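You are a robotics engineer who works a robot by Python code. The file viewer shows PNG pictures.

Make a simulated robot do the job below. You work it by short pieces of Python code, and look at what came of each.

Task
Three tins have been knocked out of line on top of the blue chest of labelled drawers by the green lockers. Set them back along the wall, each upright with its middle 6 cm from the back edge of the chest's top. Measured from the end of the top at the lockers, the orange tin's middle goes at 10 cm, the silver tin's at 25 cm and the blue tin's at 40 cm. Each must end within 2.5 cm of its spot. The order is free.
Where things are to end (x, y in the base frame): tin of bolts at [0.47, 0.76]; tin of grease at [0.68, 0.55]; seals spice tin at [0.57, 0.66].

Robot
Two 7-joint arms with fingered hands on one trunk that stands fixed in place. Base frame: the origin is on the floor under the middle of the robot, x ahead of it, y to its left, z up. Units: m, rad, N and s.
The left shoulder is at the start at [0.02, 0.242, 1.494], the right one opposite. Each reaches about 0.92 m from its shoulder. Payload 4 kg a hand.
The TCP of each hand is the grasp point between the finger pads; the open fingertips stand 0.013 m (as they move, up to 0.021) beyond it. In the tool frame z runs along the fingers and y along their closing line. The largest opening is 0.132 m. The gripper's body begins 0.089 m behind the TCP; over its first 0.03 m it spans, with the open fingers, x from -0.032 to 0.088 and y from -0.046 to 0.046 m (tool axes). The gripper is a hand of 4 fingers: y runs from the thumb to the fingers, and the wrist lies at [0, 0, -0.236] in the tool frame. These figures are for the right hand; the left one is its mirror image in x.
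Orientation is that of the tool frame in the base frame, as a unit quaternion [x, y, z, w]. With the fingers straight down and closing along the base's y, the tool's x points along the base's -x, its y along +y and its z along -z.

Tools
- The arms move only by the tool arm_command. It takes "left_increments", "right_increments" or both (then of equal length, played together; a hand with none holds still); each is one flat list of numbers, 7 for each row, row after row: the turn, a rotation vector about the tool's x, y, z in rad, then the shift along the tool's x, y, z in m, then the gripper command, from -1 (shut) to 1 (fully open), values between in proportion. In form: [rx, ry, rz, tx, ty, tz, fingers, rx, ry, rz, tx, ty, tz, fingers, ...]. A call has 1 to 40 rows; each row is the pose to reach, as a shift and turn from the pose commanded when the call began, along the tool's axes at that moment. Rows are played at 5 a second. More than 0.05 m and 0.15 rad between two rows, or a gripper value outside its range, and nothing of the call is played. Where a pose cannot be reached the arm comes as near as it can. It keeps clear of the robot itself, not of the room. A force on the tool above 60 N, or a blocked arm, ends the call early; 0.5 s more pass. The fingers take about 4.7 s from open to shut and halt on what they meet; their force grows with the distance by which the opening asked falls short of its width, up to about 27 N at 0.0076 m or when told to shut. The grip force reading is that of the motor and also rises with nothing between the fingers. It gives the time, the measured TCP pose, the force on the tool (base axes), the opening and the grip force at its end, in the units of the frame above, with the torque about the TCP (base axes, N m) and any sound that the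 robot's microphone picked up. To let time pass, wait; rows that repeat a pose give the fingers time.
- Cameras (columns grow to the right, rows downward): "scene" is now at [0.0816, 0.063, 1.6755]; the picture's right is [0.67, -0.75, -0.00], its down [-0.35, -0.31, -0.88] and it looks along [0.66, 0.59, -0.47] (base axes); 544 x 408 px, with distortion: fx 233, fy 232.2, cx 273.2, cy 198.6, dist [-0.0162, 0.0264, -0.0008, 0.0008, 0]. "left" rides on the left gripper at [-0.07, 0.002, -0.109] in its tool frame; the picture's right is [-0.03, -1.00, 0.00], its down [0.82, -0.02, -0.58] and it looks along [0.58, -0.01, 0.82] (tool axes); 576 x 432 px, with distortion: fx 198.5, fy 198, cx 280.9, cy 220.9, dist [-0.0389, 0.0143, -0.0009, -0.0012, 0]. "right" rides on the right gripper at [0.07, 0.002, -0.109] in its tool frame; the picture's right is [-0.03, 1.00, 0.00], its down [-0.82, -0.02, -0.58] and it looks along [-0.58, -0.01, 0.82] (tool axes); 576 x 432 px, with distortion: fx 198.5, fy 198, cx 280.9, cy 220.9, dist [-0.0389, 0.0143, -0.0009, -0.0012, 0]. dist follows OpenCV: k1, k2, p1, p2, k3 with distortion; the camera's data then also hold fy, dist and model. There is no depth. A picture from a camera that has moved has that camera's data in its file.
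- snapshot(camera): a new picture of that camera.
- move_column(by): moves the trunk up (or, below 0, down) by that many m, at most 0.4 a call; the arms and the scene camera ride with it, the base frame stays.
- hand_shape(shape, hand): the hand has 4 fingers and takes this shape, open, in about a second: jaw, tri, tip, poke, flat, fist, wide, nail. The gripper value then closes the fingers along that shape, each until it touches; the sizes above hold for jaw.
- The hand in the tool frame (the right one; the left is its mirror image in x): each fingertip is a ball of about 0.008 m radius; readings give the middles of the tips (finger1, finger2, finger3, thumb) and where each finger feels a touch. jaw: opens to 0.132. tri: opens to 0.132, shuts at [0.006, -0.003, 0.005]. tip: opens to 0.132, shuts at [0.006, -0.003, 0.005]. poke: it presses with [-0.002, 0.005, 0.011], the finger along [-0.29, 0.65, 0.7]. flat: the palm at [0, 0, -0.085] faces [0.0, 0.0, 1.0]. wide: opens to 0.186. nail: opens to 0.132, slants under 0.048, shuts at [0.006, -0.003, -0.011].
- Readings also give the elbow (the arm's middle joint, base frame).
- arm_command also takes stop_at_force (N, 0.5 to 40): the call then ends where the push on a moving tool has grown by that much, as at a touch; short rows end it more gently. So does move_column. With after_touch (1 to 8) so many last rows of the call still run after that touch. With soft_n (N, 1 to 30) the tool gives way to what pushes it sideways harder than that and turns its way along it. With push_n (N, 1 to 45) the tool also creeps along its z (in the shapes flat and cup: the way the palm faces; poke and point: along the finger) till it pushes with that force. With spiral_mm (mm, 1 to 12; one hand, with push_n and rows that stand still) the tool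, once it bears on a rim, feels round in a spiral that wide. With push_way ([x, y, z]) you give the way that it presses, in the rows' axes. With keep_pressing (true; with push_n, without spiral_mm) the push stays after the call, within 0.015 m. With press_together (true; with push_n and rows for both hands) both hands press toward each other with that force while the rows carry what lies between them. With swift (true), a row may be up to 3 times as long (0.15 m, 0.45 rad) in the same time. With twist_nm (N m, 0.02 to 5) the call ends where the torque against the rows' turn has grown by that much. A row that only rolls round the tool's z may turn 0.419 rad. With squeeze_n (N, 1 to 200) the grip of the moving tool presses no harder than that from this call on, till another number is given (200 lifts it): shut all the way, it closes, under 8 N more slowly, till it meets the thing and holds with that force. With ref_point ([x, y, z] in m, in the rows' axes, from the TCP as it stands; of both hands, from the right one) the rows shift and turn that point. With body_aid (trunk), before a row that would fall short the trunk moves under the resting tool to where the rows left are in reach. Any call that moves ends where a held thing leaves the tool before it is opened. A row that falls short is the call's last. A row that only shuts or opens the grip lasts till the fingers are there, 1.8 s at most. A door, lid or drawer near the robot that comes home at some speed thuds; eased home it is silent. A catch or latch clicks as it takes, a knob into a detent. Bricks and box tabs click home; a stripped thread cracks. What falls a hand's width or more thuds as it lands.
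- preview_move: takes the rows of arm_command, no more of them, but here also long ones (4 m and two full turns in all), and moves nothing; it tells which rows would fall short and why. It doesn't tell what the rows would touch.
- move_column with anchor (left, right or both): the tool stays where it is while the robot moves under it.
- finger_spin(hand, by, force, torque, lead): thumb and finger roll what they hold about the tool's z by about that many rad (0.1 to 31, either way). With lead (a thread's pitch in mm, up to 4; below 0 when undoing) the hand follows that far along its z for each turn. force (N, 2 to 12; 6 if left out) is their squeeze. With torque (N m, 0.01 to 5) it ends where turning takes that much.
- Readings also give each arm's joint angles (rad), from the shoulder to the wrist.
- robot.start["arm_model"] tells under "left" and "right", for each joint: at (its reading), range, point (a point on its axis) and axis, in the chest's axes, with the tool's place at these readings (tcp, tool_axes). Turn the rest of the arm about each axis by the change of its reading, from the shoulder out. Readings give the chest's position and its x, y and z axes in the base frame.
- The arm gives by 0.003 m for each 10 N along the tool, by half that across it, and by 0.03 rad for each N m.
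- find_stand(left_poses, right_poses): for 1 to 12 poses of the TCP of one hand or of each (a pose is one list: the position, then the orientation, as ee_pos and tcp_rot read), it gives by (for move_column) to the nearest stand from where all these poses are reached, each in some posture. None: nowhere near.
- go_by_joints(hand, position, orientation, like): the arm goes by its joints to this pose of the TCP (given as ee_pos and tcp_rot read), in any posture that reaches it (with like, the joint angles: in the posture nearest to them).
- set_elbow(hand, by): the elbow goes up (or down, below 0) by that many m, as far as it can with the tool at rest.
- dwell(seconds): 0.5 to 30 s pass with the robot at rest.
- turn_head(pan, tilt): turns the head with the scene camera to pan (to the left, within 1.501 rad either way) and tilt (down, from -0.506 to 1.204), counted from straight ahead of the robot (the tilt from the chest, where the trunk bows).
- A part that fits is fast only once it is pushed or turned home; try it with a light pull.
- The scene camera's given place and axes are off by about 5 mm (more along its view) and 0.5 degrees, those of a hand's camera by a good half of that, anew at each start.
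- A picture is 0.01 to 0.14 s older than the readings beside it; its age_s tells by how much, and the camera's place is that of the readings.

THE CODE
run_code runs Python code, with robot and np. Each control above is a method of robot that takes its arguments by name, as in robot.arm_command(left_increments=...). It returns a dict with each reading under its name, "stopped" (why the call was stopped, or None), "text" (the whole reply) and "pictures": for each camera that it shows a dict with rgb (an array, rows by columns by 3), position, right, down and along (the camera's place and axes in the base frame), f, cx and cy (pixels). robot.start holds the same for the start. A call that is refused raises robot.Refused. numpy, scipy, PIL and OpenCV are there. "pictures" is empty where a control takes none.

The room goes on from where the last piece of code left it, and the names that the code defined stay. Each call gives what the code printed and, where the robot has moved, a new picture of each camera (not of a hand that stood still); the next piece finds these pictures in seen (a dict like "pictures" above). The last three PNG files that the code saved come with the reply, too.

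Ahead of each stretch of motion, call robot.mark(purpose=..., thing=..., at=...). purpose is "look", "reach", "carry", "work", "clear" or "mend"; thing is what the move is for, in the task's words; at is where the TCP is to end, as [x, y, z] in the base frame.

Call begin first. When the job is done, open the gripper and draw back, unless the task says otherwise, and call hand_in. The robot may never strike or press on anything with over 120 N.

Request:
begin()

```text
The code runs in /workdir/runs/start0.
clock: 0.0
left_ee_pos: [0.3515, 0.4955, 1.5352]
left_tcp_rot: [0.0, 1.0, 0.0, 0.0]
left_contact_force: [0.4, -0.5, -0.7]
left_wrist_torque: [0.04, -0.02, 0.02]
left_width: 0.1319
left_grasp_force: 0.1
left_shape: jaw
left_fingertips: [[-0.0178, 0.0738, 0.0046], [0.0185, 0.0747, 0.0049], [0.0182, -0.0737, 0.0049], [-0.0171, -0.0741, 0.0042]]
left_joint angles: [0.084, 2.162, 0.19, 1.677, -0.942, 1.751, -1.374]
left_elbow: [0.0349, 0.5354, 1.6981]
right_ee_pos: [0.3956, 0.0508, 1.5447]
right_tcp_rot: [0.0, 1.0, -0.001, 0.0]
right_contact_force: [-0.1, 0.8, 0.1]
right_wrist_torque: [-0.04, 0.01, 0.02]
right_width: 0.1318
right_grasp_force: 0.0
right_shape: jaw
right_fingertips: [[0.0174, 0.0731, 0.0046], [-0.0178, 0.0746, 0.0047], [-0.0181, -0.074, 0.0056], [0.0179, -0.0737, 0.0047]]
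right_joint angles: [2.018, 0.091, -1.283, 1.417, 1.99, -1.936, -0.099]
right_elbow: [0.3351, -0.2449, 1.6559]
trunk travel left (down, up): [-0.719, 0.036]
chest position: [0.0008, 0.0002, 1.4925]
chest axes: [[1.0, -0.0003, -0.001], [0.0003, 1.0, -0.0001], [0.001, 0.0001, 1.0]]
head pan, tilt: [0.73, 0.489]
at 0 s; pictures: scene, right, left
```

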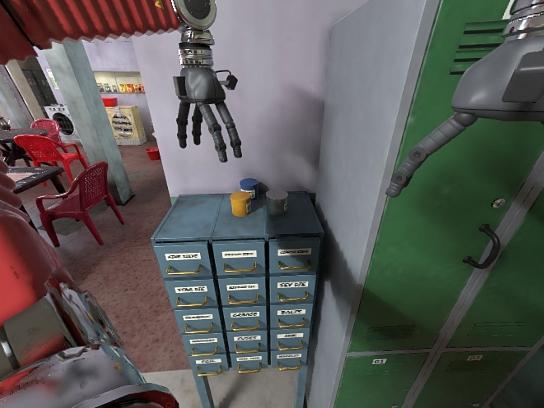

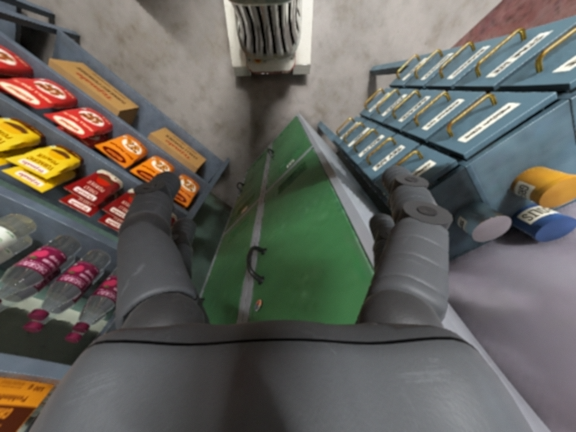

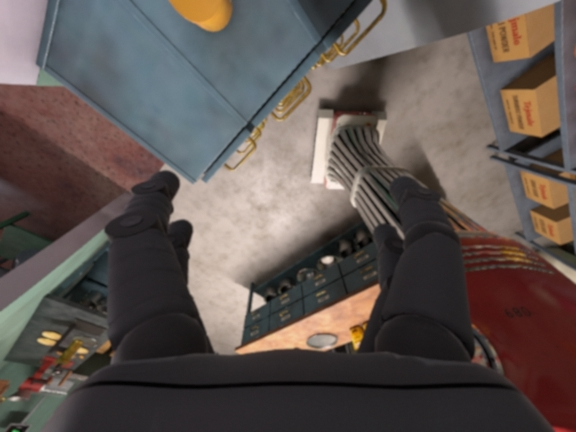

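```python
import cv2, json
from PIL import Image
st=robot.start
print(st.keys())
P=st['pictures']
for k,v in P.items():
    print(k,{a:(b if a!='rgb' else b.shape) for a,b in v.items()})
print(json.dumps(st['arm_model'],indent=0,default=str)[:4000])
def crop(p,x0,y0,x1,y1,s,name):
    im=Image.fromarray(np.asarray(p['rgb']).astype(np.uint8)).crop((x0,y0,x1,y1)).resize(((x1-x0)*s,(y1-y0)*s),Image.BICUBIC)
    im.save(name)
crop(P['scene'],140,160,340,280,6,'a.png')
crop(P['right'],420,130,576,280,7,'b.png')
crop(P['left'],20,0,400,200,3,'c.png')
```

```text
dict_keys(['stopped', 'text', 'clock', 'left_ee_pos', 'left_tcp_rot', 'left_contact_force', 'left_wrist_torque', 'left_width', 'left_grasp_force', 'left_shape', 'left_fingertips', 'left_joint angles', 'left_elbow', 'right_ee_pos', 'right_tcp_rot', 'right_contact_force', 'right_wrist_torque', 'right_width', 'right_grasp_force', 'right_shape', 'right_fingertips', 'right_joint angles', 'right_elbow', 'trunk travel left (down, up)', 'chest position', 'chest axes', 'head pan, tilt', 'pictures', 'arm_model'])
scene {'position': array([0.0816, 0.063 , 1.6755]), 'right': array([ 6.664e-01, -7.456e-01, -4.000e-04]), 'down': array([-0.351 , -0.3133, -0.8824]), 'along': array([ 0.6578,  0.5882, -0.4705]), 'f': 233.0, 'cx': 273.2, 'cy': 198.6, 'fy': 232.2, 'dist': array([-0.0162,  0.0264, -0.0008,  0.0008,  0.    ]), 'model': 'radial', 'age_s': 0.027, 'rgb': (408, 544, 3)}
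right {'position': array([0.3255, 0.0544, 1.6538]), 'right': array([0.0269, 0.9997, 0.001 ]), 'down': array([ 0.8168, -0.0226,  0.5763]), 'along': array([ 0.5761, -0.0148, -0.8172]), 'f': 198.5, 'cx': 280.9, 'cy': 220.9, 'fy': 198.0, 'dist': array([-0.0389,  0.0143, -0.0009, -0.0012,  0.    ]), 'model': 'radial', 'age_s': 0.036, 'rgb': (432, 576, 3)}
left {'position': array([0.4192, 0.4951, 1.6443]), 'right': array([ 2.520e-02, -9.997e-01,  4.000e-04]), 'down': array([-0.8152, -0.0203,  0.5788]), 'along': array([-0.5787, -0.0149, -0.8154]), 'f': 198.5, 'cx': 280.9, 'cy': 220.9, 'fy': 198.0, 'dist': array([-0.0389,  0.0143, -0.0009, -0.0012,  0.    ]), 'model': 'radial', 'age_s': 0.036, 'rgb': (432, 576, 3)}
{
"left": {
"at": [
0.08465,
2.16194,
0.19076,
1.67761,
-0.94335,
1.75057,
-1.37288
],
"range": [
[
-1.15192,
2.96706
],
[
-0.40143,
2.56563
],
[
-2.56563,
2.56563
],
[
0.03491,
2.51327
],
[
-2.86234,
2.86234
],
[
-2.00713,
2.00713
],
[
-3.00197,
3.00197
]
],
"point": [
[
0.0191,
0.1703,
0.0015
],
[
0.0191,
0.2423,
0.0015
],
[
0.014,
0.3304,
0.0604
],
[
0.032,
0.5326,
0.2053
],
[
0.1345,
0.5375,
0.2419
],
[
0.3486,
0.4945,
0.2818
],
[
0.3486,
0.4946,
0.2268
]
],
"axis": [
[
0.0,
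-1.0,
-0.0001
],
[
0.9964,
0.0,
0.0851
],
[
0.0474,
-0.8303,
-0.5553
],
[
0.2583,
0.5472,
-0.7961
],
[
-0.9644,
0.1936,
-0.1799
],
[
0.1968,
0.9805,
0.0003
],
[
-0.0011,
-0.0001,
1.0
]
],
"slides": [
false,
false,
false,
false,
false,
false,
false
],
"tcp": [
0.3488,
0.4946,
0.0455
],
"tool_axes": [
[
-1.0,
0.0001,
-0.0011
],
[
0.0001,
1.0,
0.0001
],
[
0.0011,
0.0001,
-1.0
]
]
},
"right": {
"at": [
2.01708,
0.09023,
-1.28212,
1.41686,
1.98898,
-1.93505,
-0.09948
],
"range": [
[
-1.15192,
2.96706
],
[
-0.40143,
2.56563
],
[
-2.56563,
2.56563
],
[
0.03491,
2.51327
],
[
-2.86234,
2.86234
],
[
-2.00713,
2.00713
],
[
-3.00197,
3.00197
]
],
"point": [
[
0.0191,
-0.1705,
0.0015
],
[
0.0191,
-0.2425,
0.0015
],
[
0.1143,
-0.252,
0.0472
],
[
0.3352,
-0.2449,
0.1628
],
[
0.3725,
-0.1551,
0.2118
],
[
0.3932,
0.0513,
0.2909
],
[
0.3932,
0.0513,
0.2359
]
],
"axis": [
[
0.0,
-1.0,
-0.0001
],
[
0.4322,
0.0001,
-0.9018
],
[
0.8981,
-0.0901,
0.4305
],
[
-0.4375,
-0.2836,
0.8533
],
[
0.093,
0.9296,
0.3567
],
[
0.995,
-0.0999,
0.0009
],
[
0.001,
0.0003,
-1.0
]
],
"slides": [
false,
false,
false,
false,
false,
false,
false
],
"tcp": [
0.3934,
0.0513,
0.0546
],
"tool_axes": [
[
-1.0,
0.0006,
-0.001
],
[
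0.0006,
1.0,
0.0003
],
[
0.001,
0.0003,
-1.0
]
]
}
}
at 0 s; pictures: a.png, b.png, c.png
```

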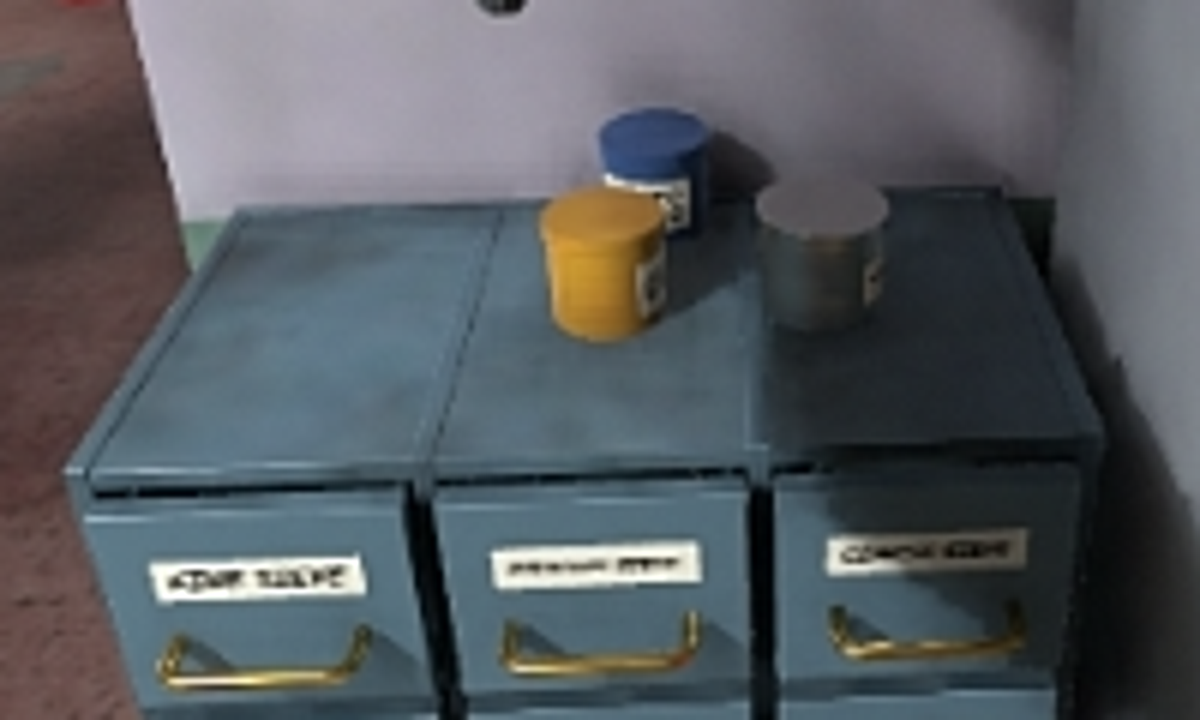

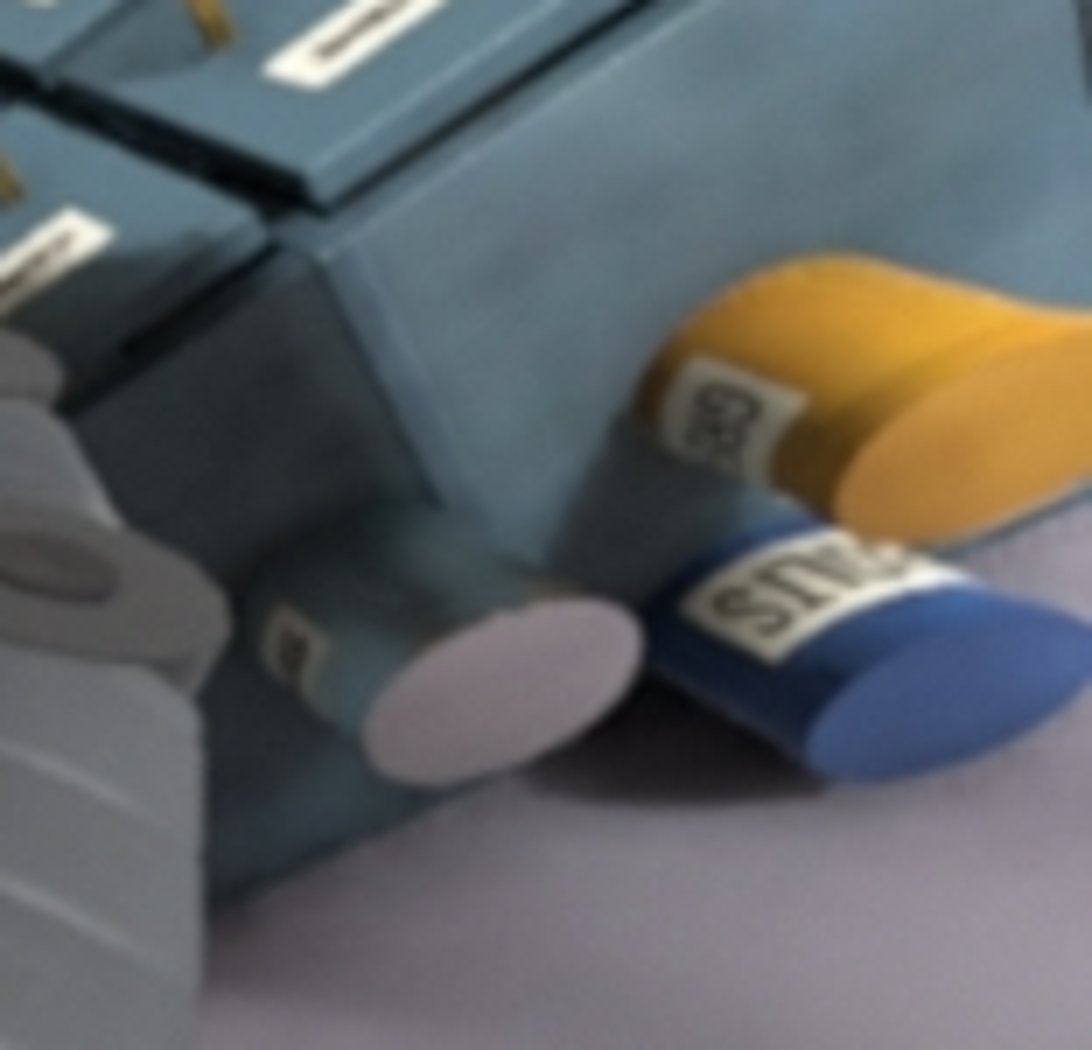

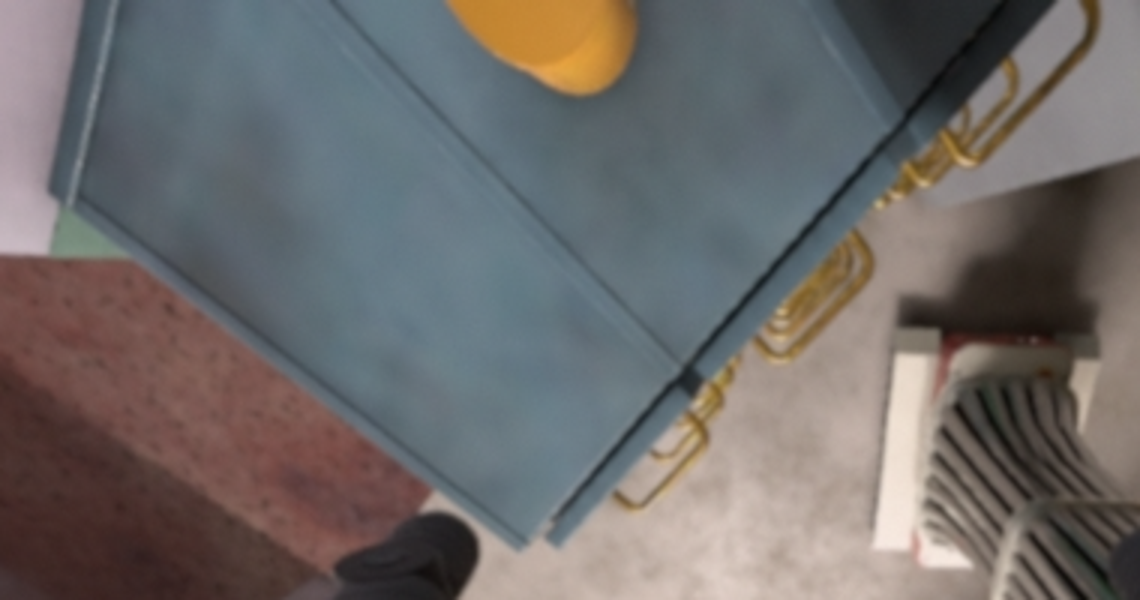

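```python
def ray(p,u,v):
    K=np.array([[p['f'],0,p['cx']],[0,p['fy'],p['cy']],[0,0,1]])
    q=cv2.undistortPointsIter(np.array([[[u,v]]],float),K,np.array(p['dist']),None,None,(3,100,1e-10))[0,0]
    d=q[0]*np.array(p['right'])+q[1]*np.array(p['down'])+np.array(p['along'])
    return np.array(p['position']),d/np.linalg.norm(d)
def proj(p,X):
    X=np.atleast_2d(X).astype(float)-p['position']
    C=np.stack([X@p['right'],X@p['down'],X@p['along']],1)
    K=np.array([[p['f'],0,p['cx']],[0,p['fy'],p['cy']],[0,0,1]])
    return cv2.projectPoints(C,np.zeros(3),np.zeros(3),K,np.array(p['dist']))[0][:,0]
def tri(rs):
    A=np.zeros((3,3));b=np.zeros(3)
    for o,d in rs:
        M=np.eye(3)-np.outer(d,d);A+=M;b+=M@o
    X=np.linalg.solve(A,b)
    return X,[float(np.linalg.norm(np.cross(X-o,d))) for o,d in rs]
def onz(r,z):
    o,d=r;return o+d*(z-o[2])/d[2]
np.set_printoptions(precision=4,suppress=True)
def px(x0,y0,s,X,Y): return x0+X/s-0.5,y0+Y/s-0.5
S=lambda X,Y: ray(P['scene'],*px(140,160,6,X,Y))
Rr=lambda X,Y: ray(P['right'],*px(420,130,7,X,Y))
L=lambda X,Y: ray(P['left'],*px(20,0,3,X,Y))
print('FL',tri([S(66,470),L(524,549)]))
print('BL',tri([S(237,209),L(50,190)]))
print('div1',tri([S(423,467),L(683,370)]))
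print('div2',tri([S(760,450),Rr(325,255)]))
print('silver top',tri([S(822,205),Rr(503,692)]))
print('blue top',tri([S(654,133),Rr(958,697)]))
print('orange top',tri([S(603,213),Rr(1005,440)]))
```

```text
FL (array([0.2435, 0.6697, 1.269 ]), [0.0017639021386702289, 0.001763902138670306])
BL (array([0.4322, 0.8583, 1.2716]), [0.001027213917356929, 0.0010272139173568837])
div1 (array([0.3587, 0.5522, 1.266 ]), [0.0002492289863523927, 0.00024922898635225453])
div2 (array([0.474 , 0.4383, 1.2639]), [0.004330987031632903, 0.004330987031632758])
silver top (array([0.587 , 0.4982, 1.333 ]), [0.00480385547880994, 0.0048038554788098755])
blue top (array([0.5951, 0.6394, 1.3308]), [0.004788694338667981, 0.004788694338668137])
orange top (array([0.5075, 0.585 , 1.3287]), [0.0048847998608791314, 0.004884799860878928])
at 0 s; pictures: none, as the robot has not moved
```

```python
zt=1.267
for n,(X,Y) in dict(FL=(66,470),BL=(237,209),BR=(1000,187),FR=(1103,432),orange_base=(606,339),silver_base=(820,333)).items():
    print(n,onz(S(X,Y),zt))
for n,pts in dict(o=[(541,213),(666,213),(603,186),(603,241)],s=[(756,205),(888,205),(822,177),(822,236)],b=[(599,133),(709,133),(654,109),(654,157)]).items():
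    Q=np.array([onz(S(*q),1.331) for q in pts]);print(n,Q.mean(0),np.linalg.norm(Q[0]-Q[1]),np.linalg.norm(Q[2]-Q[3]))
im=Image.fromarray(P['scene']['rgb']).resize((544*3,408*3),Image.BICUBIC);im.save('a.png')
im=Image.fromarray(P['right']['rgb']).resize((576*3,432*3),Image.BICUBIC);im.save('b.png')
im=Image.fromarray(P['left']['rgb']).resize((576*2,432*2),Image.BICUBIC);im.save('c.png')
```

```text
FL [0.2435 0.6751 1.267 ]
BL [0.436  0.8691 1.267 ]
BR [0.7903 0.5207 1.267 ]
FR [0.5969 0.3258 1.267 ]
orange_base [0.491  0.5726 1.267 ]
silver_base [0.5734 0.4897 1.267 ]
o [0.5105 0.5906 1.331 ] 0.06755135211992123 0.06573406938785865
s [0.596  0.5085 1.331 ] 0.07199835482407452 0.07130698994649232
b [0.6018 0.6489 1.331 ] 0.06682687616489107 0.07240475195007944
at 0 s; pictures: a.png, b.png, c.png
```

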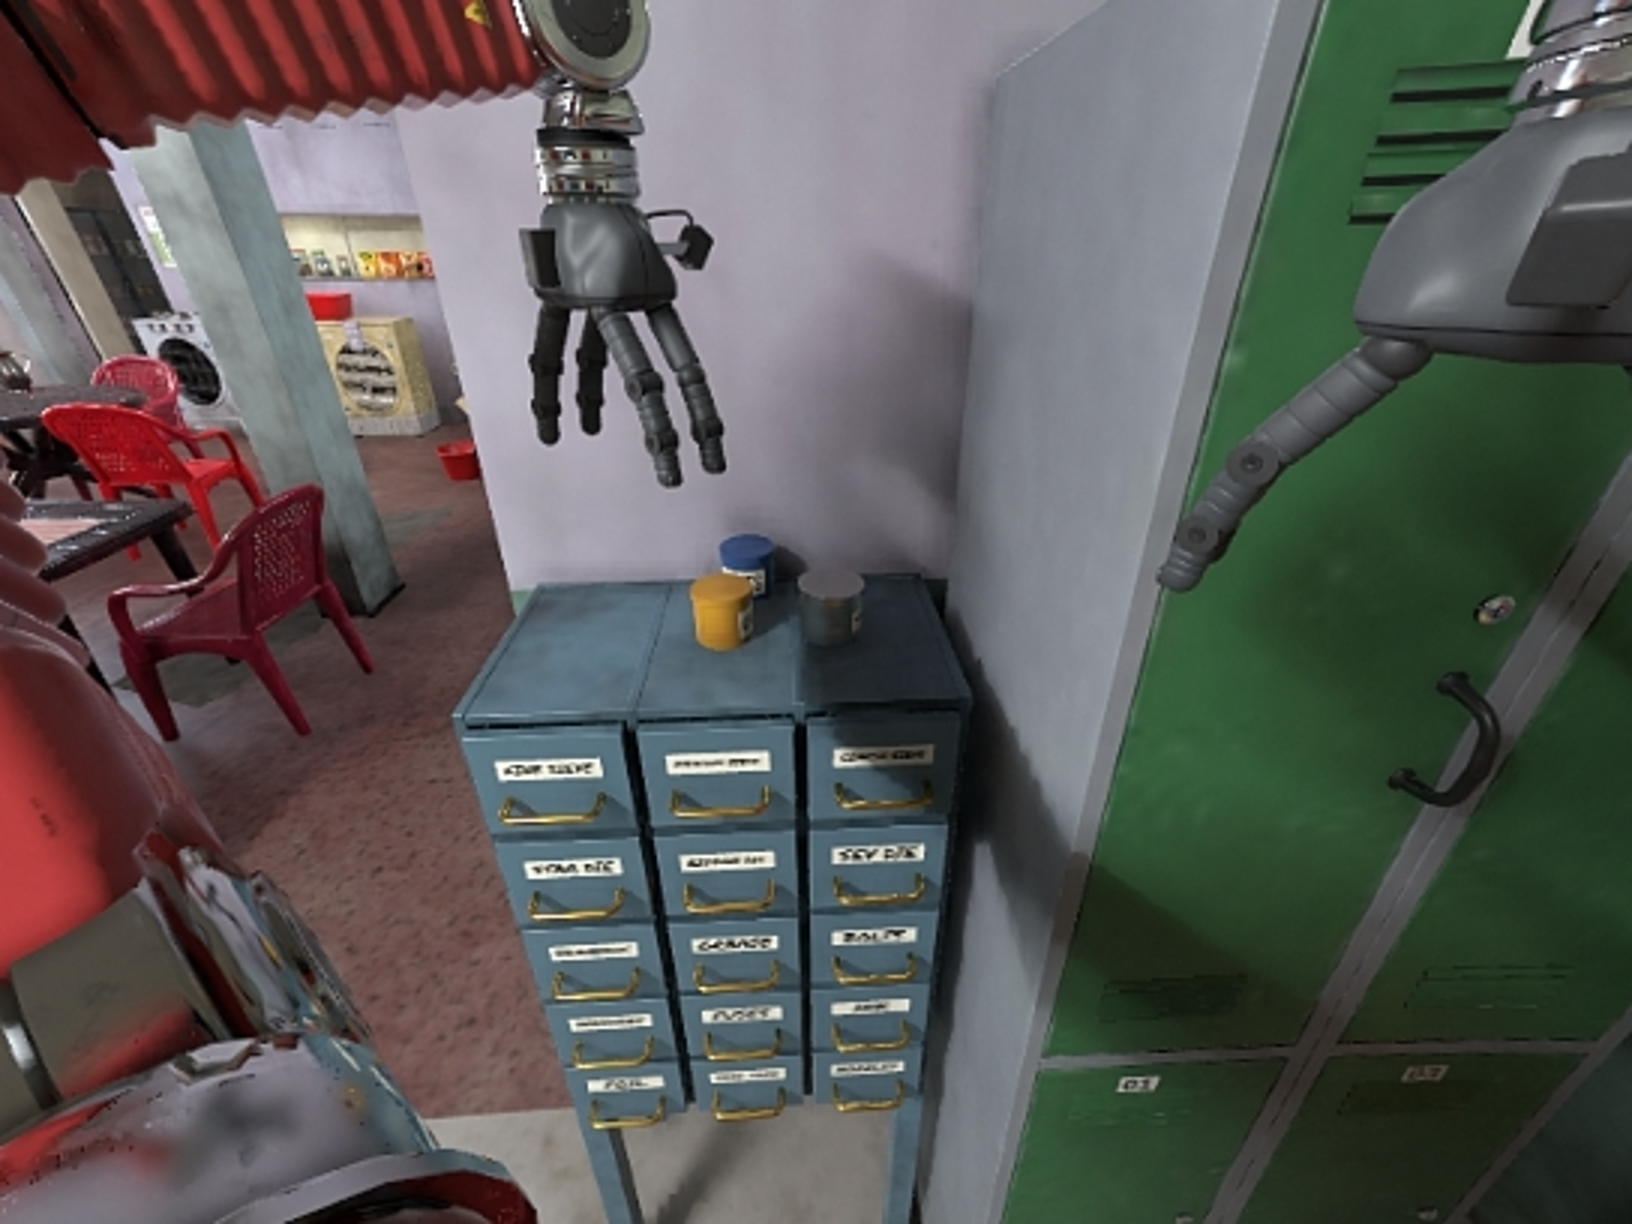

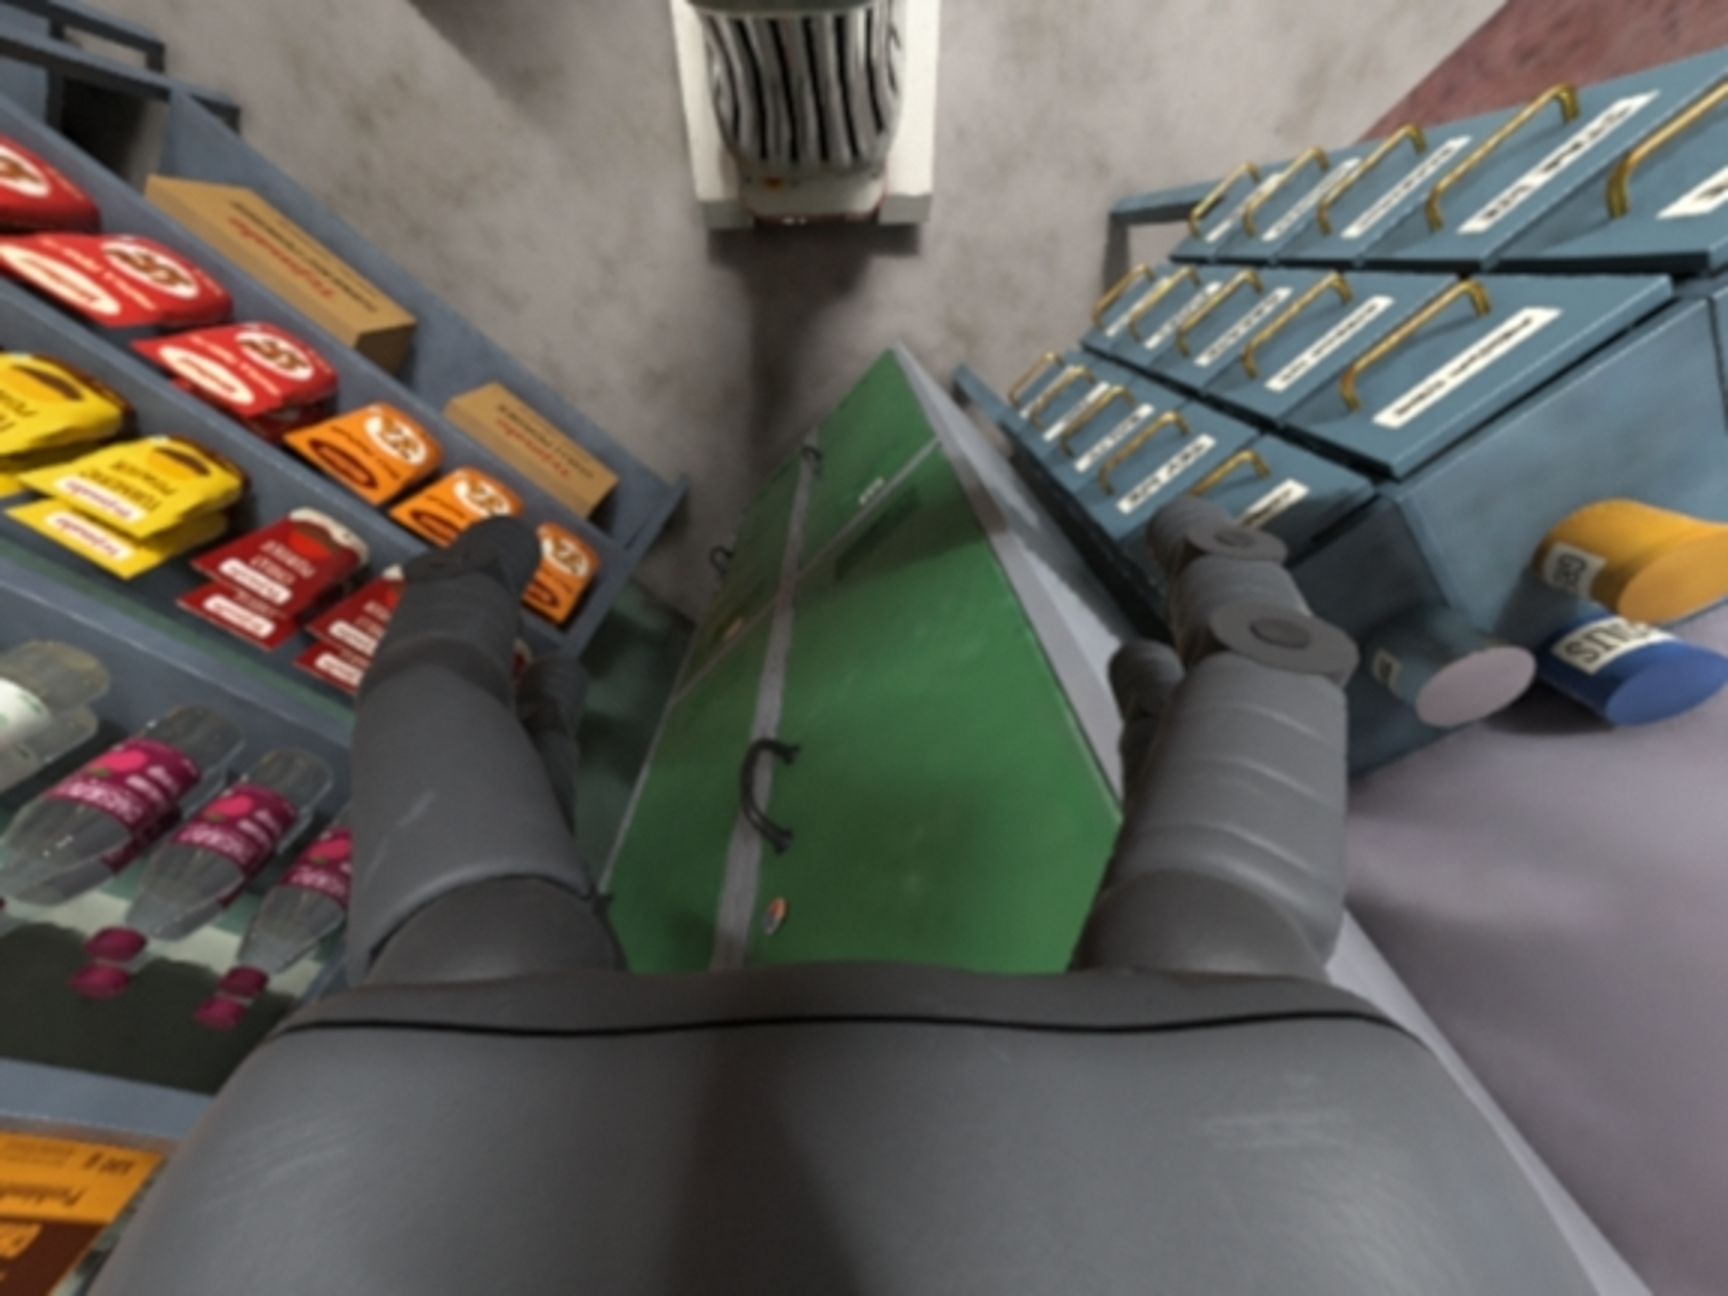

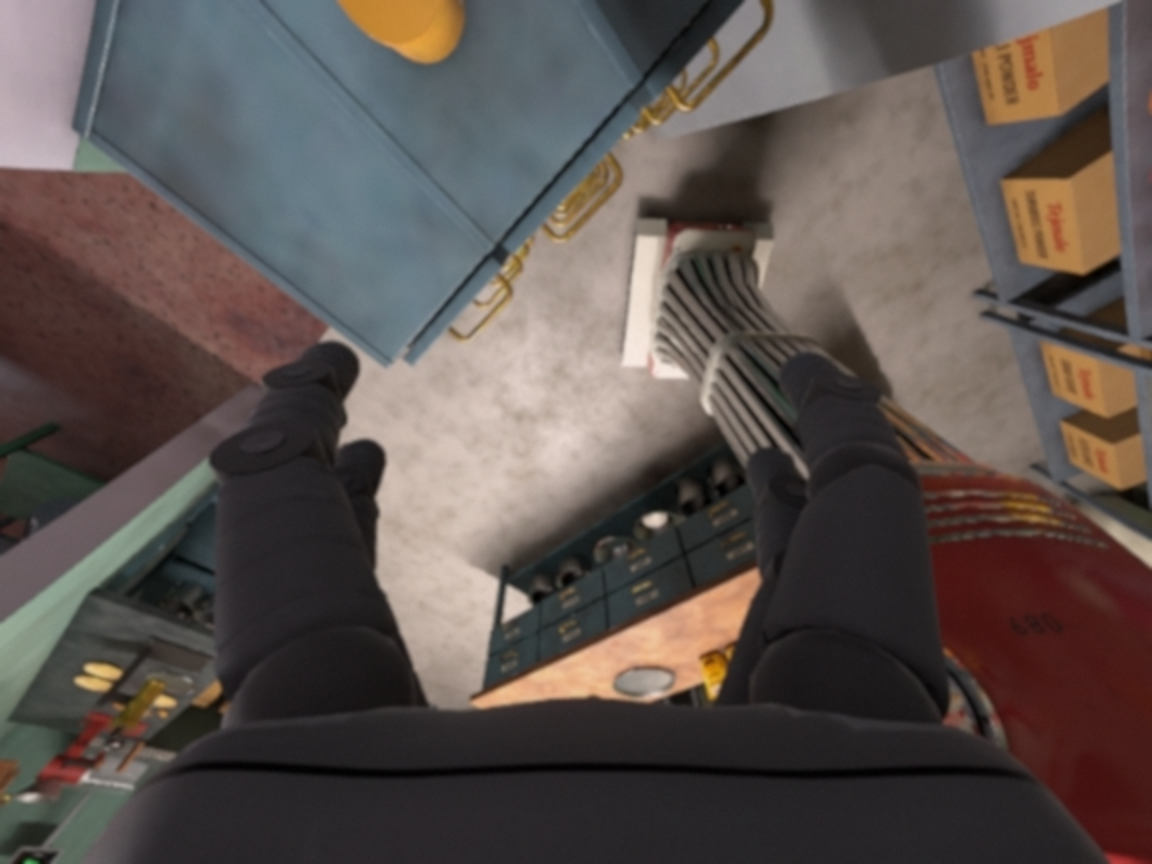

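```python
from scipy.spatial.transform import Rotation as Rot, Slerp
A=np.array([-1,1,0])/2**.5; B=np.array([-1,-1,0])/2**.5; Z=np.array([0,0,1.])
O=np.array([0.679,0.551,0])-0.1*A-0.06*B
def ch(X): X=np.array(X,float); return np.array([(X-O)@A,(X-O)@B,X[2]])
def W(a,b,z): return O+a*A+b*B+z*Z
w,e=tri([S(180,221),L(50,253)]);print('wall end',ch(w),e)
print('wall/locker',ch(onz(S(1055,198),w[2])))
S3=lambda X,Y: ray(P['scene'],*px(0,0,3,X,Y)); R3=lambda X,Y: ray(P['right'],*px(0,0,3,X,Y))
w2,e=tri([S3(1041,1062),R3(940,440)]);print('locker front',ch(w2),e)
print('locker foot',ch(onz(R3(897,343),0)))
for n,q in dict(FL=(66,470),BL=(237,209),BR=(1000,187),FR=(1103,432)).items(): print(n,ch(onz(S(*q),zt)))
for n,q in dict(o=[0.509,0.588,1.33],s=[0.592,0.504,1.33],b=[0.599,0.645,1.33]).items(): print(n,ch(q))
def ori(tilt,yaw=0):
    t=np.radians(tilt); Rz=Rot.from_rotvec(Z*np.radians(yaw))
    f=Rz.apply(-B); y=Rz.apply(A); z=f*np.sin(t)-Z*np.cos(t); x=np.cross(y,z)
    return Rot.from_matrix(np.stack([x,y,z],1))
cur=dict(p=np.array(st['left_ee_pos']),R=Rot.from_quat(st['left_tcp_rot']),g=1.0)
def rows_of(poses):
    out=[]
    for p,R,g in poses:
        out+=list((cur['R'].inv()*R).as_rotvec())+list(cur['R'].inv().apply(p-cur['p']))+[float(g)]
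    return [float(x) for x in out]
R0=ori(35)
seq=[(0.225,0.09,1.41),(0.225,0.047,1.305),(0.4,0.06,1.305),(0.4,0.1,1.40),(0.25,0.19,1.40),(0.25,0.15,1.305),(0.25,0.06,1.34),(0.1,0.06,1.305),(0.12,0.17,1.40),(0.13,0.153,1.305),(0.25,0.06,1.305),(0.28,0.2,1.48)]
r=robot.preview_move(left_increments=rows_of([(W(*s),R0,0.5) for s in seq]));print(r['text'])
```

```text
wall end [0.5295 0.016  1.2633] [0.001212257263754023, 0.0012122572637540056]
wall/locker [-0.035   0.0138  1.2633]
locker front [-0.0546  0.4601  0.965 ] [0.0007821268856466093, 0.0007821268856466741]
locker foot [-0.048   0.4336  0.    ]
FL [0.4957 0.2802 1.267 ]
BL [0.4968 0.0069 1.267 ]
BR [-0.0002  0.0028  1.267 ]
FR [-0.0012  0.2773  1.267 ]
o [0.2464 0.154  1.33  ]
s [0.1283 0.1548 1.33  ]
b [0.223  0.0501 1.33  ]
every row is in reach
left fingertips at the last pose, as now bent (base frame): [[0.411, 0.643, 1.488], [0.39, 0.622, 1.467], [0.495, 0.518, 1.467], [0.516, 0.539, 1.488]]
at 0 s; pictures: scene
```

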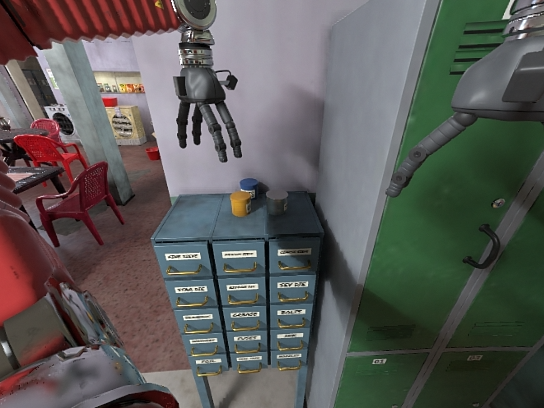

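```python
from scipy.interpolate import BSpline
def curve(pts,n=400):
    pts=np.array(pts);k=min(2,len(pts)-1)
    t=np.r_[np.zeros(k),np.linspace(0,1,len(pts)-k+1),np.ones(k)]
    return BSpline(t,pts,k)(np.linspace(0,1,n))
def plan(pts,R=None,g=None,n=None,v=0.03):
    R=cur['R'] if R is None else R; g=cur['g'] if g is None else g
    C=curve([cur['p']]+list(pts)); s=np.r_[0,np.cumsum(np.linalg.norm(np.diff(C,axis=0),axis=1))]
    ang=(cur['R'].inv()*R).magnitude()
    if n is None: n=int(max(3,np.ceil(1.5*s[-1]/v),np.ceil(1.5*ang/0.12)))
    sl=Slerp([0,1],Rot.concatenate([cur['R'],R])); out=[]
    for i in range(1,n+1):
        u=i/n;u=3*u*u-2*u**3
        p=np.array([np.interp(u*s[-1],s,C[:,j]) for j in range(3)])
        out.append((p,sl(u),cur['g']+(g-cur['g'])*min(1,i/max(1,n-2))))
    return out
def show(r):
    print('stopped',r['stopped'],'t',r['clock'],'ch',ch(r['left_ee_pos']))
    print('\n'.join(l for l in r['text'].split('\n') if not l.startswith('right_')))
def play(poses,**kw):
    global last
    r=robot.arm_command(left_increments=rows_of(poses),**kw); last=r
    if r['stopped']:
        cur.update(p=np.array(r['left_ee_pos']),R=Rot.from_quat(r['left_tcp_rot']),g=poses[-1][2])
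    else: cur.update(p=poses[-1][0],R=poses[-1][1],g=poses[-1][2])
    show(r);return r
gw=lambda w: 2*w/0.132-1
zt_ax=R0.apply([0,0,1])
pre=W(0.223,0.055,1.308)-0.10*zt_ax
robot.mark(purpose='reach',thing='blue tin of bolts',at=[float(x) for x in W(0.223,0.055,1.308)])
r=play(plan([W(0.23,0.2,1.50),pre],R0,gw(0.10),v=0.04))
```

```text
stopped None t 3.8 ch [0.2236 0.1133 1.3917]
clock: 3.8
left_ee_pos: [0.5539, 0.6007, 1.3917]
left_tcp_rot: [-0.364, 0.881, 0.114, 0.279]
left_contact_force: [0.3, 0.8, 0.6]
left_wrist_torque: [-0.01, 0.0, 0.0]
left_width: 0.0977
left_grasp_force: 0.0
left_shape: jaw
left_fingertips: [[-0.018, 0.0576, 0.0061], [0.018, 0.0581, 0.0061], [0.0183, -0.058, 0.0064], [-0.0182, -0.0579, 0.0056]]
left_joint angles: [-0.435, 2.281, 0.089, 1.604, -1.513, 0.859, -0.363]
left_elbow: [0.1462, 0.5107, 1.693]
left joints allow a turn about the tool's z of: [2.618, -3.491]
trunk travel left (down, up): [-0.719, 0.036]
chest position: [0.0008, 0.0002, 1.4925]
chest axes: [[1.0, -0.0002, -0.001], [0.0002, 1.0, 0.0], [0.001, 0.0, 1.0]]
head pan, tilt: [0.73, 0.489]
at 4 s; pictures: scene, left
```

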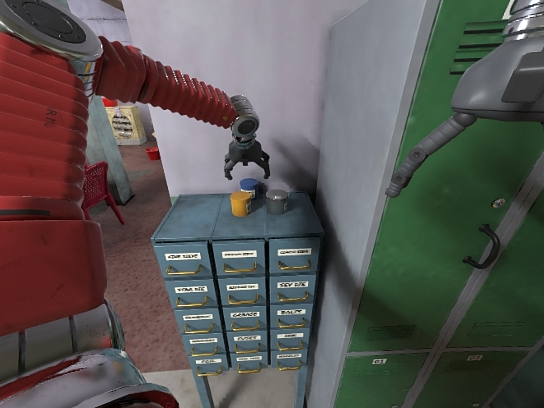

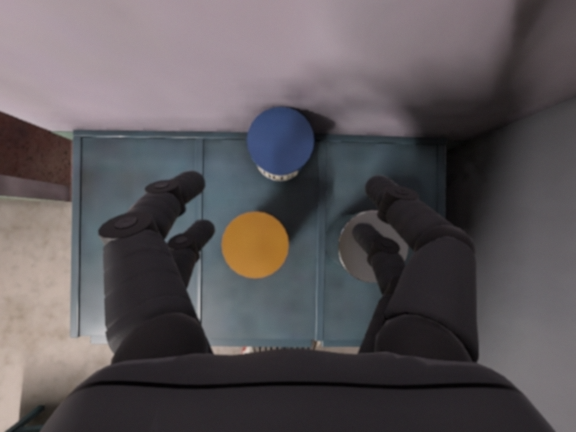

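```python
P1=dict(seen)
crop(P1['left'],50,90,470,360,4,'a.png')
def blob(p,fn):
    im=p['rgb'].astype(int);m=fn(im[...,0],im[...,1],im[...,2]).astype(np.uint8)
    n,l,s,c=cv2.connectedComponentsWithStats(m);i=1+np.argmax(s[1:,4]);return c[i],s[i]
print(blob(P1['left'],lambda r,g,b:(r>140)&(r-b>70)&(g>80)))
print(blob(P1['left'],lambda r,g,b:(b-g>25)&(b-r>35)))
print({k:v for k,v in P1['left'].items() if k!='rgb'})
```

```text
(array([254.5971, 244.7132]), array([ 222,  212,   66,   66, 3358], dtype=int32))
(array([278.8274, 140.883 ]), array([ 247,  108,   66,   66, 3291], dtype=int32))
{'position': array([0.5483, 0.5965, 1.5197]), 'right': array([ 0.7184, -0.6953,  0.0176]), 'down': array([-0.6955, -0.7186,  0.0032]), 'along': array([ 0.0105, -0.0146, -0.9999]), 'f': 198.5, 'cx': 280.9, 'cy': 220.9, 'fy': 198.0, 'dist': array([-0.0389,  0.0143, -0.0009, -0.0012,  0.    ]), 'model': 'radial', 'age_s': 0.033}
at 4 s; pictures: a.png
```

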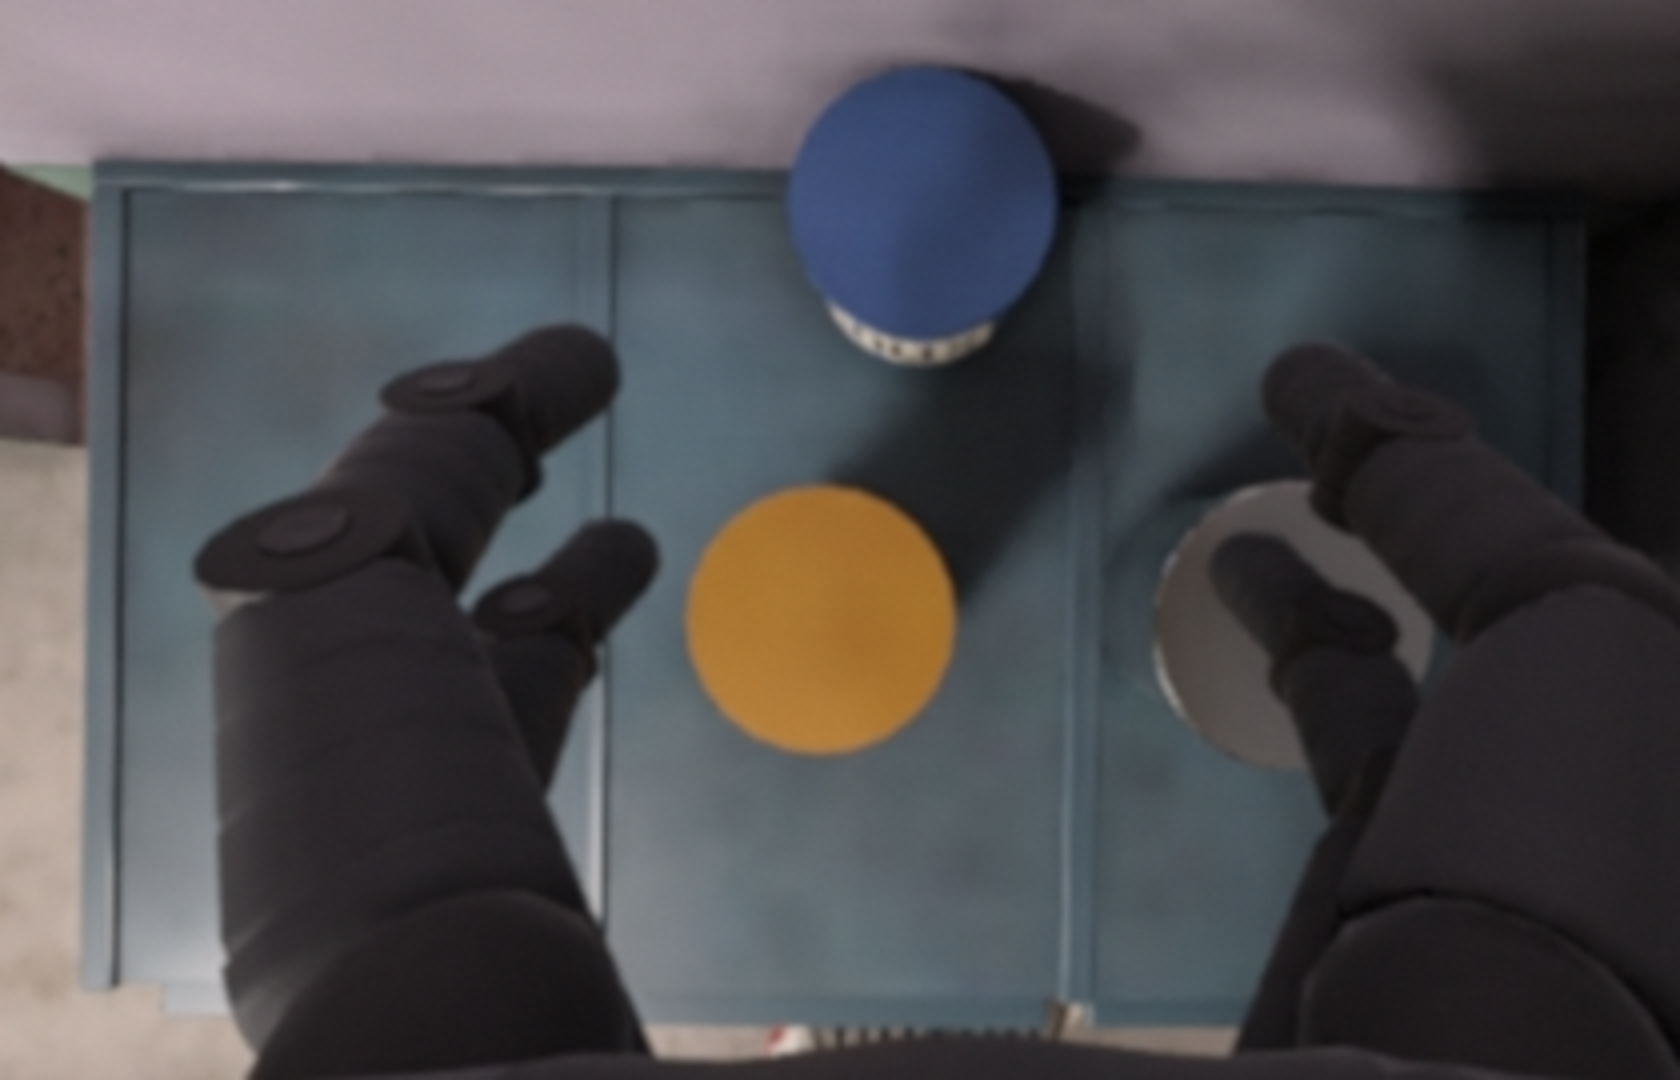

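```python
L1=lambda X,Y: ray(P1['left'],*px(50,90,4,X,Y))
for n,rs in dict(BL=[S(237,209),L1(95,160)],BL2=[L(50,190),L1(95,160)],FL=[S(66,470),L1(81,990)],FL2=[L(524,549),L1(81,990)],BR=[S(1000,187),L1(1585,192)],
   blue=[S(654,133),L1(923,203)],orange=[S(603,213),L1(821,620)],silver=[S(822,205),L1(1295,626)],
   blueR=[Rr(958,697),L1(923,203)],silverR=[Rr(503,692),L1(1295,626)]).items():
    X,e=tri(rs);print(n,ch(X),np.round(e,4))
for n,(a,b) in dict(blue=((789,203),(1057,203)),orange=((686,620),(957,620)),silver=((1295,480),(1295,772))).items():
    print(n,np.linalg.norm(onz(L1(*a),1.332)-onz(L1(*b),1.332)))
```

```text
BL [0.4952 0.0056 1.2637] [0.0034 0.0034]
BL2 [0.5066 0.0002 1.2477] [0.0002 0.0002]
FL [0.4953 0.278  1.2635] [0.0025 0.0025]
FL2 [0.5009 0.2834 1.2536] [0.0009 0.0009]
BR [0.0017 0.0063 1.2675] [0.0017 0.0017]
blue [0.2235 0.0432 1.3298] [0.0004 0.0004]
orange [0.2471 0.1442 1.3272] [0.001 0.001]
silver [0.129  0.144  1.3282] [0.0009 0.0009]
blueR [0.2251 0.0392 1.317 ] [0.0024 0.0024]
silverR [0.128  0.1463 1.3189] [0.0027 0.0027]
blue 0.06368303378206042
orange 0.06398654925328982
silver 0.07072952650594996
at 4 s; pictures: none, as the robot has not moved
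```

```python
zg=1.301
gp=W(0.2235,0.0465,zg)
robot.mark(purpose='reach',thing='blue tin of bolts',at=[float(x) for x in gp])
ps=plan([gp],g=gw(0.088),n=7)
ps+= [(gp,R0,gw(0.045))]*2
r=play(ps,squeeze_n=14)
```

```text
stopped None t 7.1 ch [0.2237 0.0478 1.3027]
clock: 7.1
left_ee_pos: [0.6002, 0.6471, 1.3027]
left_tcp_rot: [-0.363, 0.882, 0.114, 0.279]
left_contact_force: [-0.5, 0.4, 0.1]
left_mean force: [-0.66, -0.36, -0.53]
left_wrist_torque: [-0.04, 0.03, 0.04]
left_width: 0.0554
left_grasp_force: 14.1
left_shape: jaw
left_fingertips: [[-0.0186, 0.0385, 0.0052], [0.0176, 0.0293, 0.0037], [0.0176, -0.0296, 0.0037], [-0.0192, -0.038, 0.0048]]
left_touch: [[-0.0181, 0.0328, 0.0035], [0.0147, 0.0242, 0.006], [0.0148, -0.0256, 0.0077], [-0.0177, -0.033, 0.0045]]
left_joint angles: [-0.799, 2.274, 0.197, 1.326, -1.477, 0.691, -0.445]
left_elbow: [0.2091, 0.5077, 1.6335]
left joints allow a turn about the tool's z of: [2.443, -3.665]
trunk travel left (down, up): [-0.719, 0.036]
chest position: [0.0012, 0.0001, 1.4925]
chest axes: [[1.0, -0.0001, -0.0012], [0.0001, 1.0, 0.0], [0.0012, 0.0, 1.0]]
head pan, tilt: [0.73, 0.489]
at 7 s; pictures: scene, left
```

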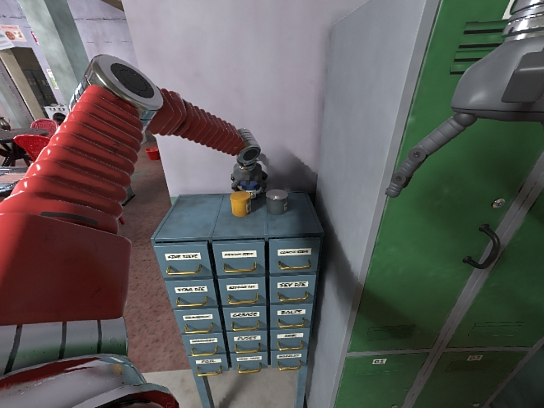

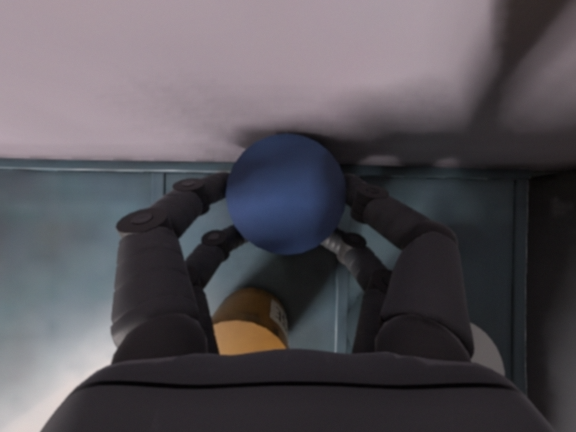

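```python
P2=dict(seen)
crop(P2['left'],150,100,430,370,4,'a.png')
crop(P2['scene'],200,130,320,230,8,'b.png')
def circ(p,pts,D):
    # horizontal circle of known diameter from edge pixels
    Q=np.array([onz(ray(p,*q),p['position'][2]-0.1) for q in pts])
    M=np.c_[2*Q[:,:2],np.ones(len(Q))];s=np.linalg.lstsq(M,(Q[:,:2]**2).sum(1),rcond=None)[0]
    rad=np.sqrt(s[2]+s[0]**2+s[1]**2);c=np.array([s[0],s[1],Q[0,2]])
    return ch(p['position']+(c-p['position'])*D/2/rad)
print(circ(P2['left'],[(226,194),(345.5,194),(286,134),(286,254)],0.065))
Rm=Rot.from_quat(last['left_tcp_rot'])
for t in last['left_fingertips']: print(ch(last['left_ee_pos']+Rm.apply(t)))
print(ch(tri([ray(P2['left'],285.7,194),L1(923,203)])[0]))
print(ch(tri([ray(P2['left'],529,172),L1(1585,192)])[0]))
```

```text
[0.2207 0.0394 1.3242]
[0.2621 0.0294 1.3091]
[0.253  0.0599 1.2895]
[0.1941 0.0602 1.2896]
[0.1856 0.0295 1.3099]
[0.2219 0.0391 1.3201]
[0.0005 0.0061 1.2627]
at 7 s; pictures: a.png, b.png
```

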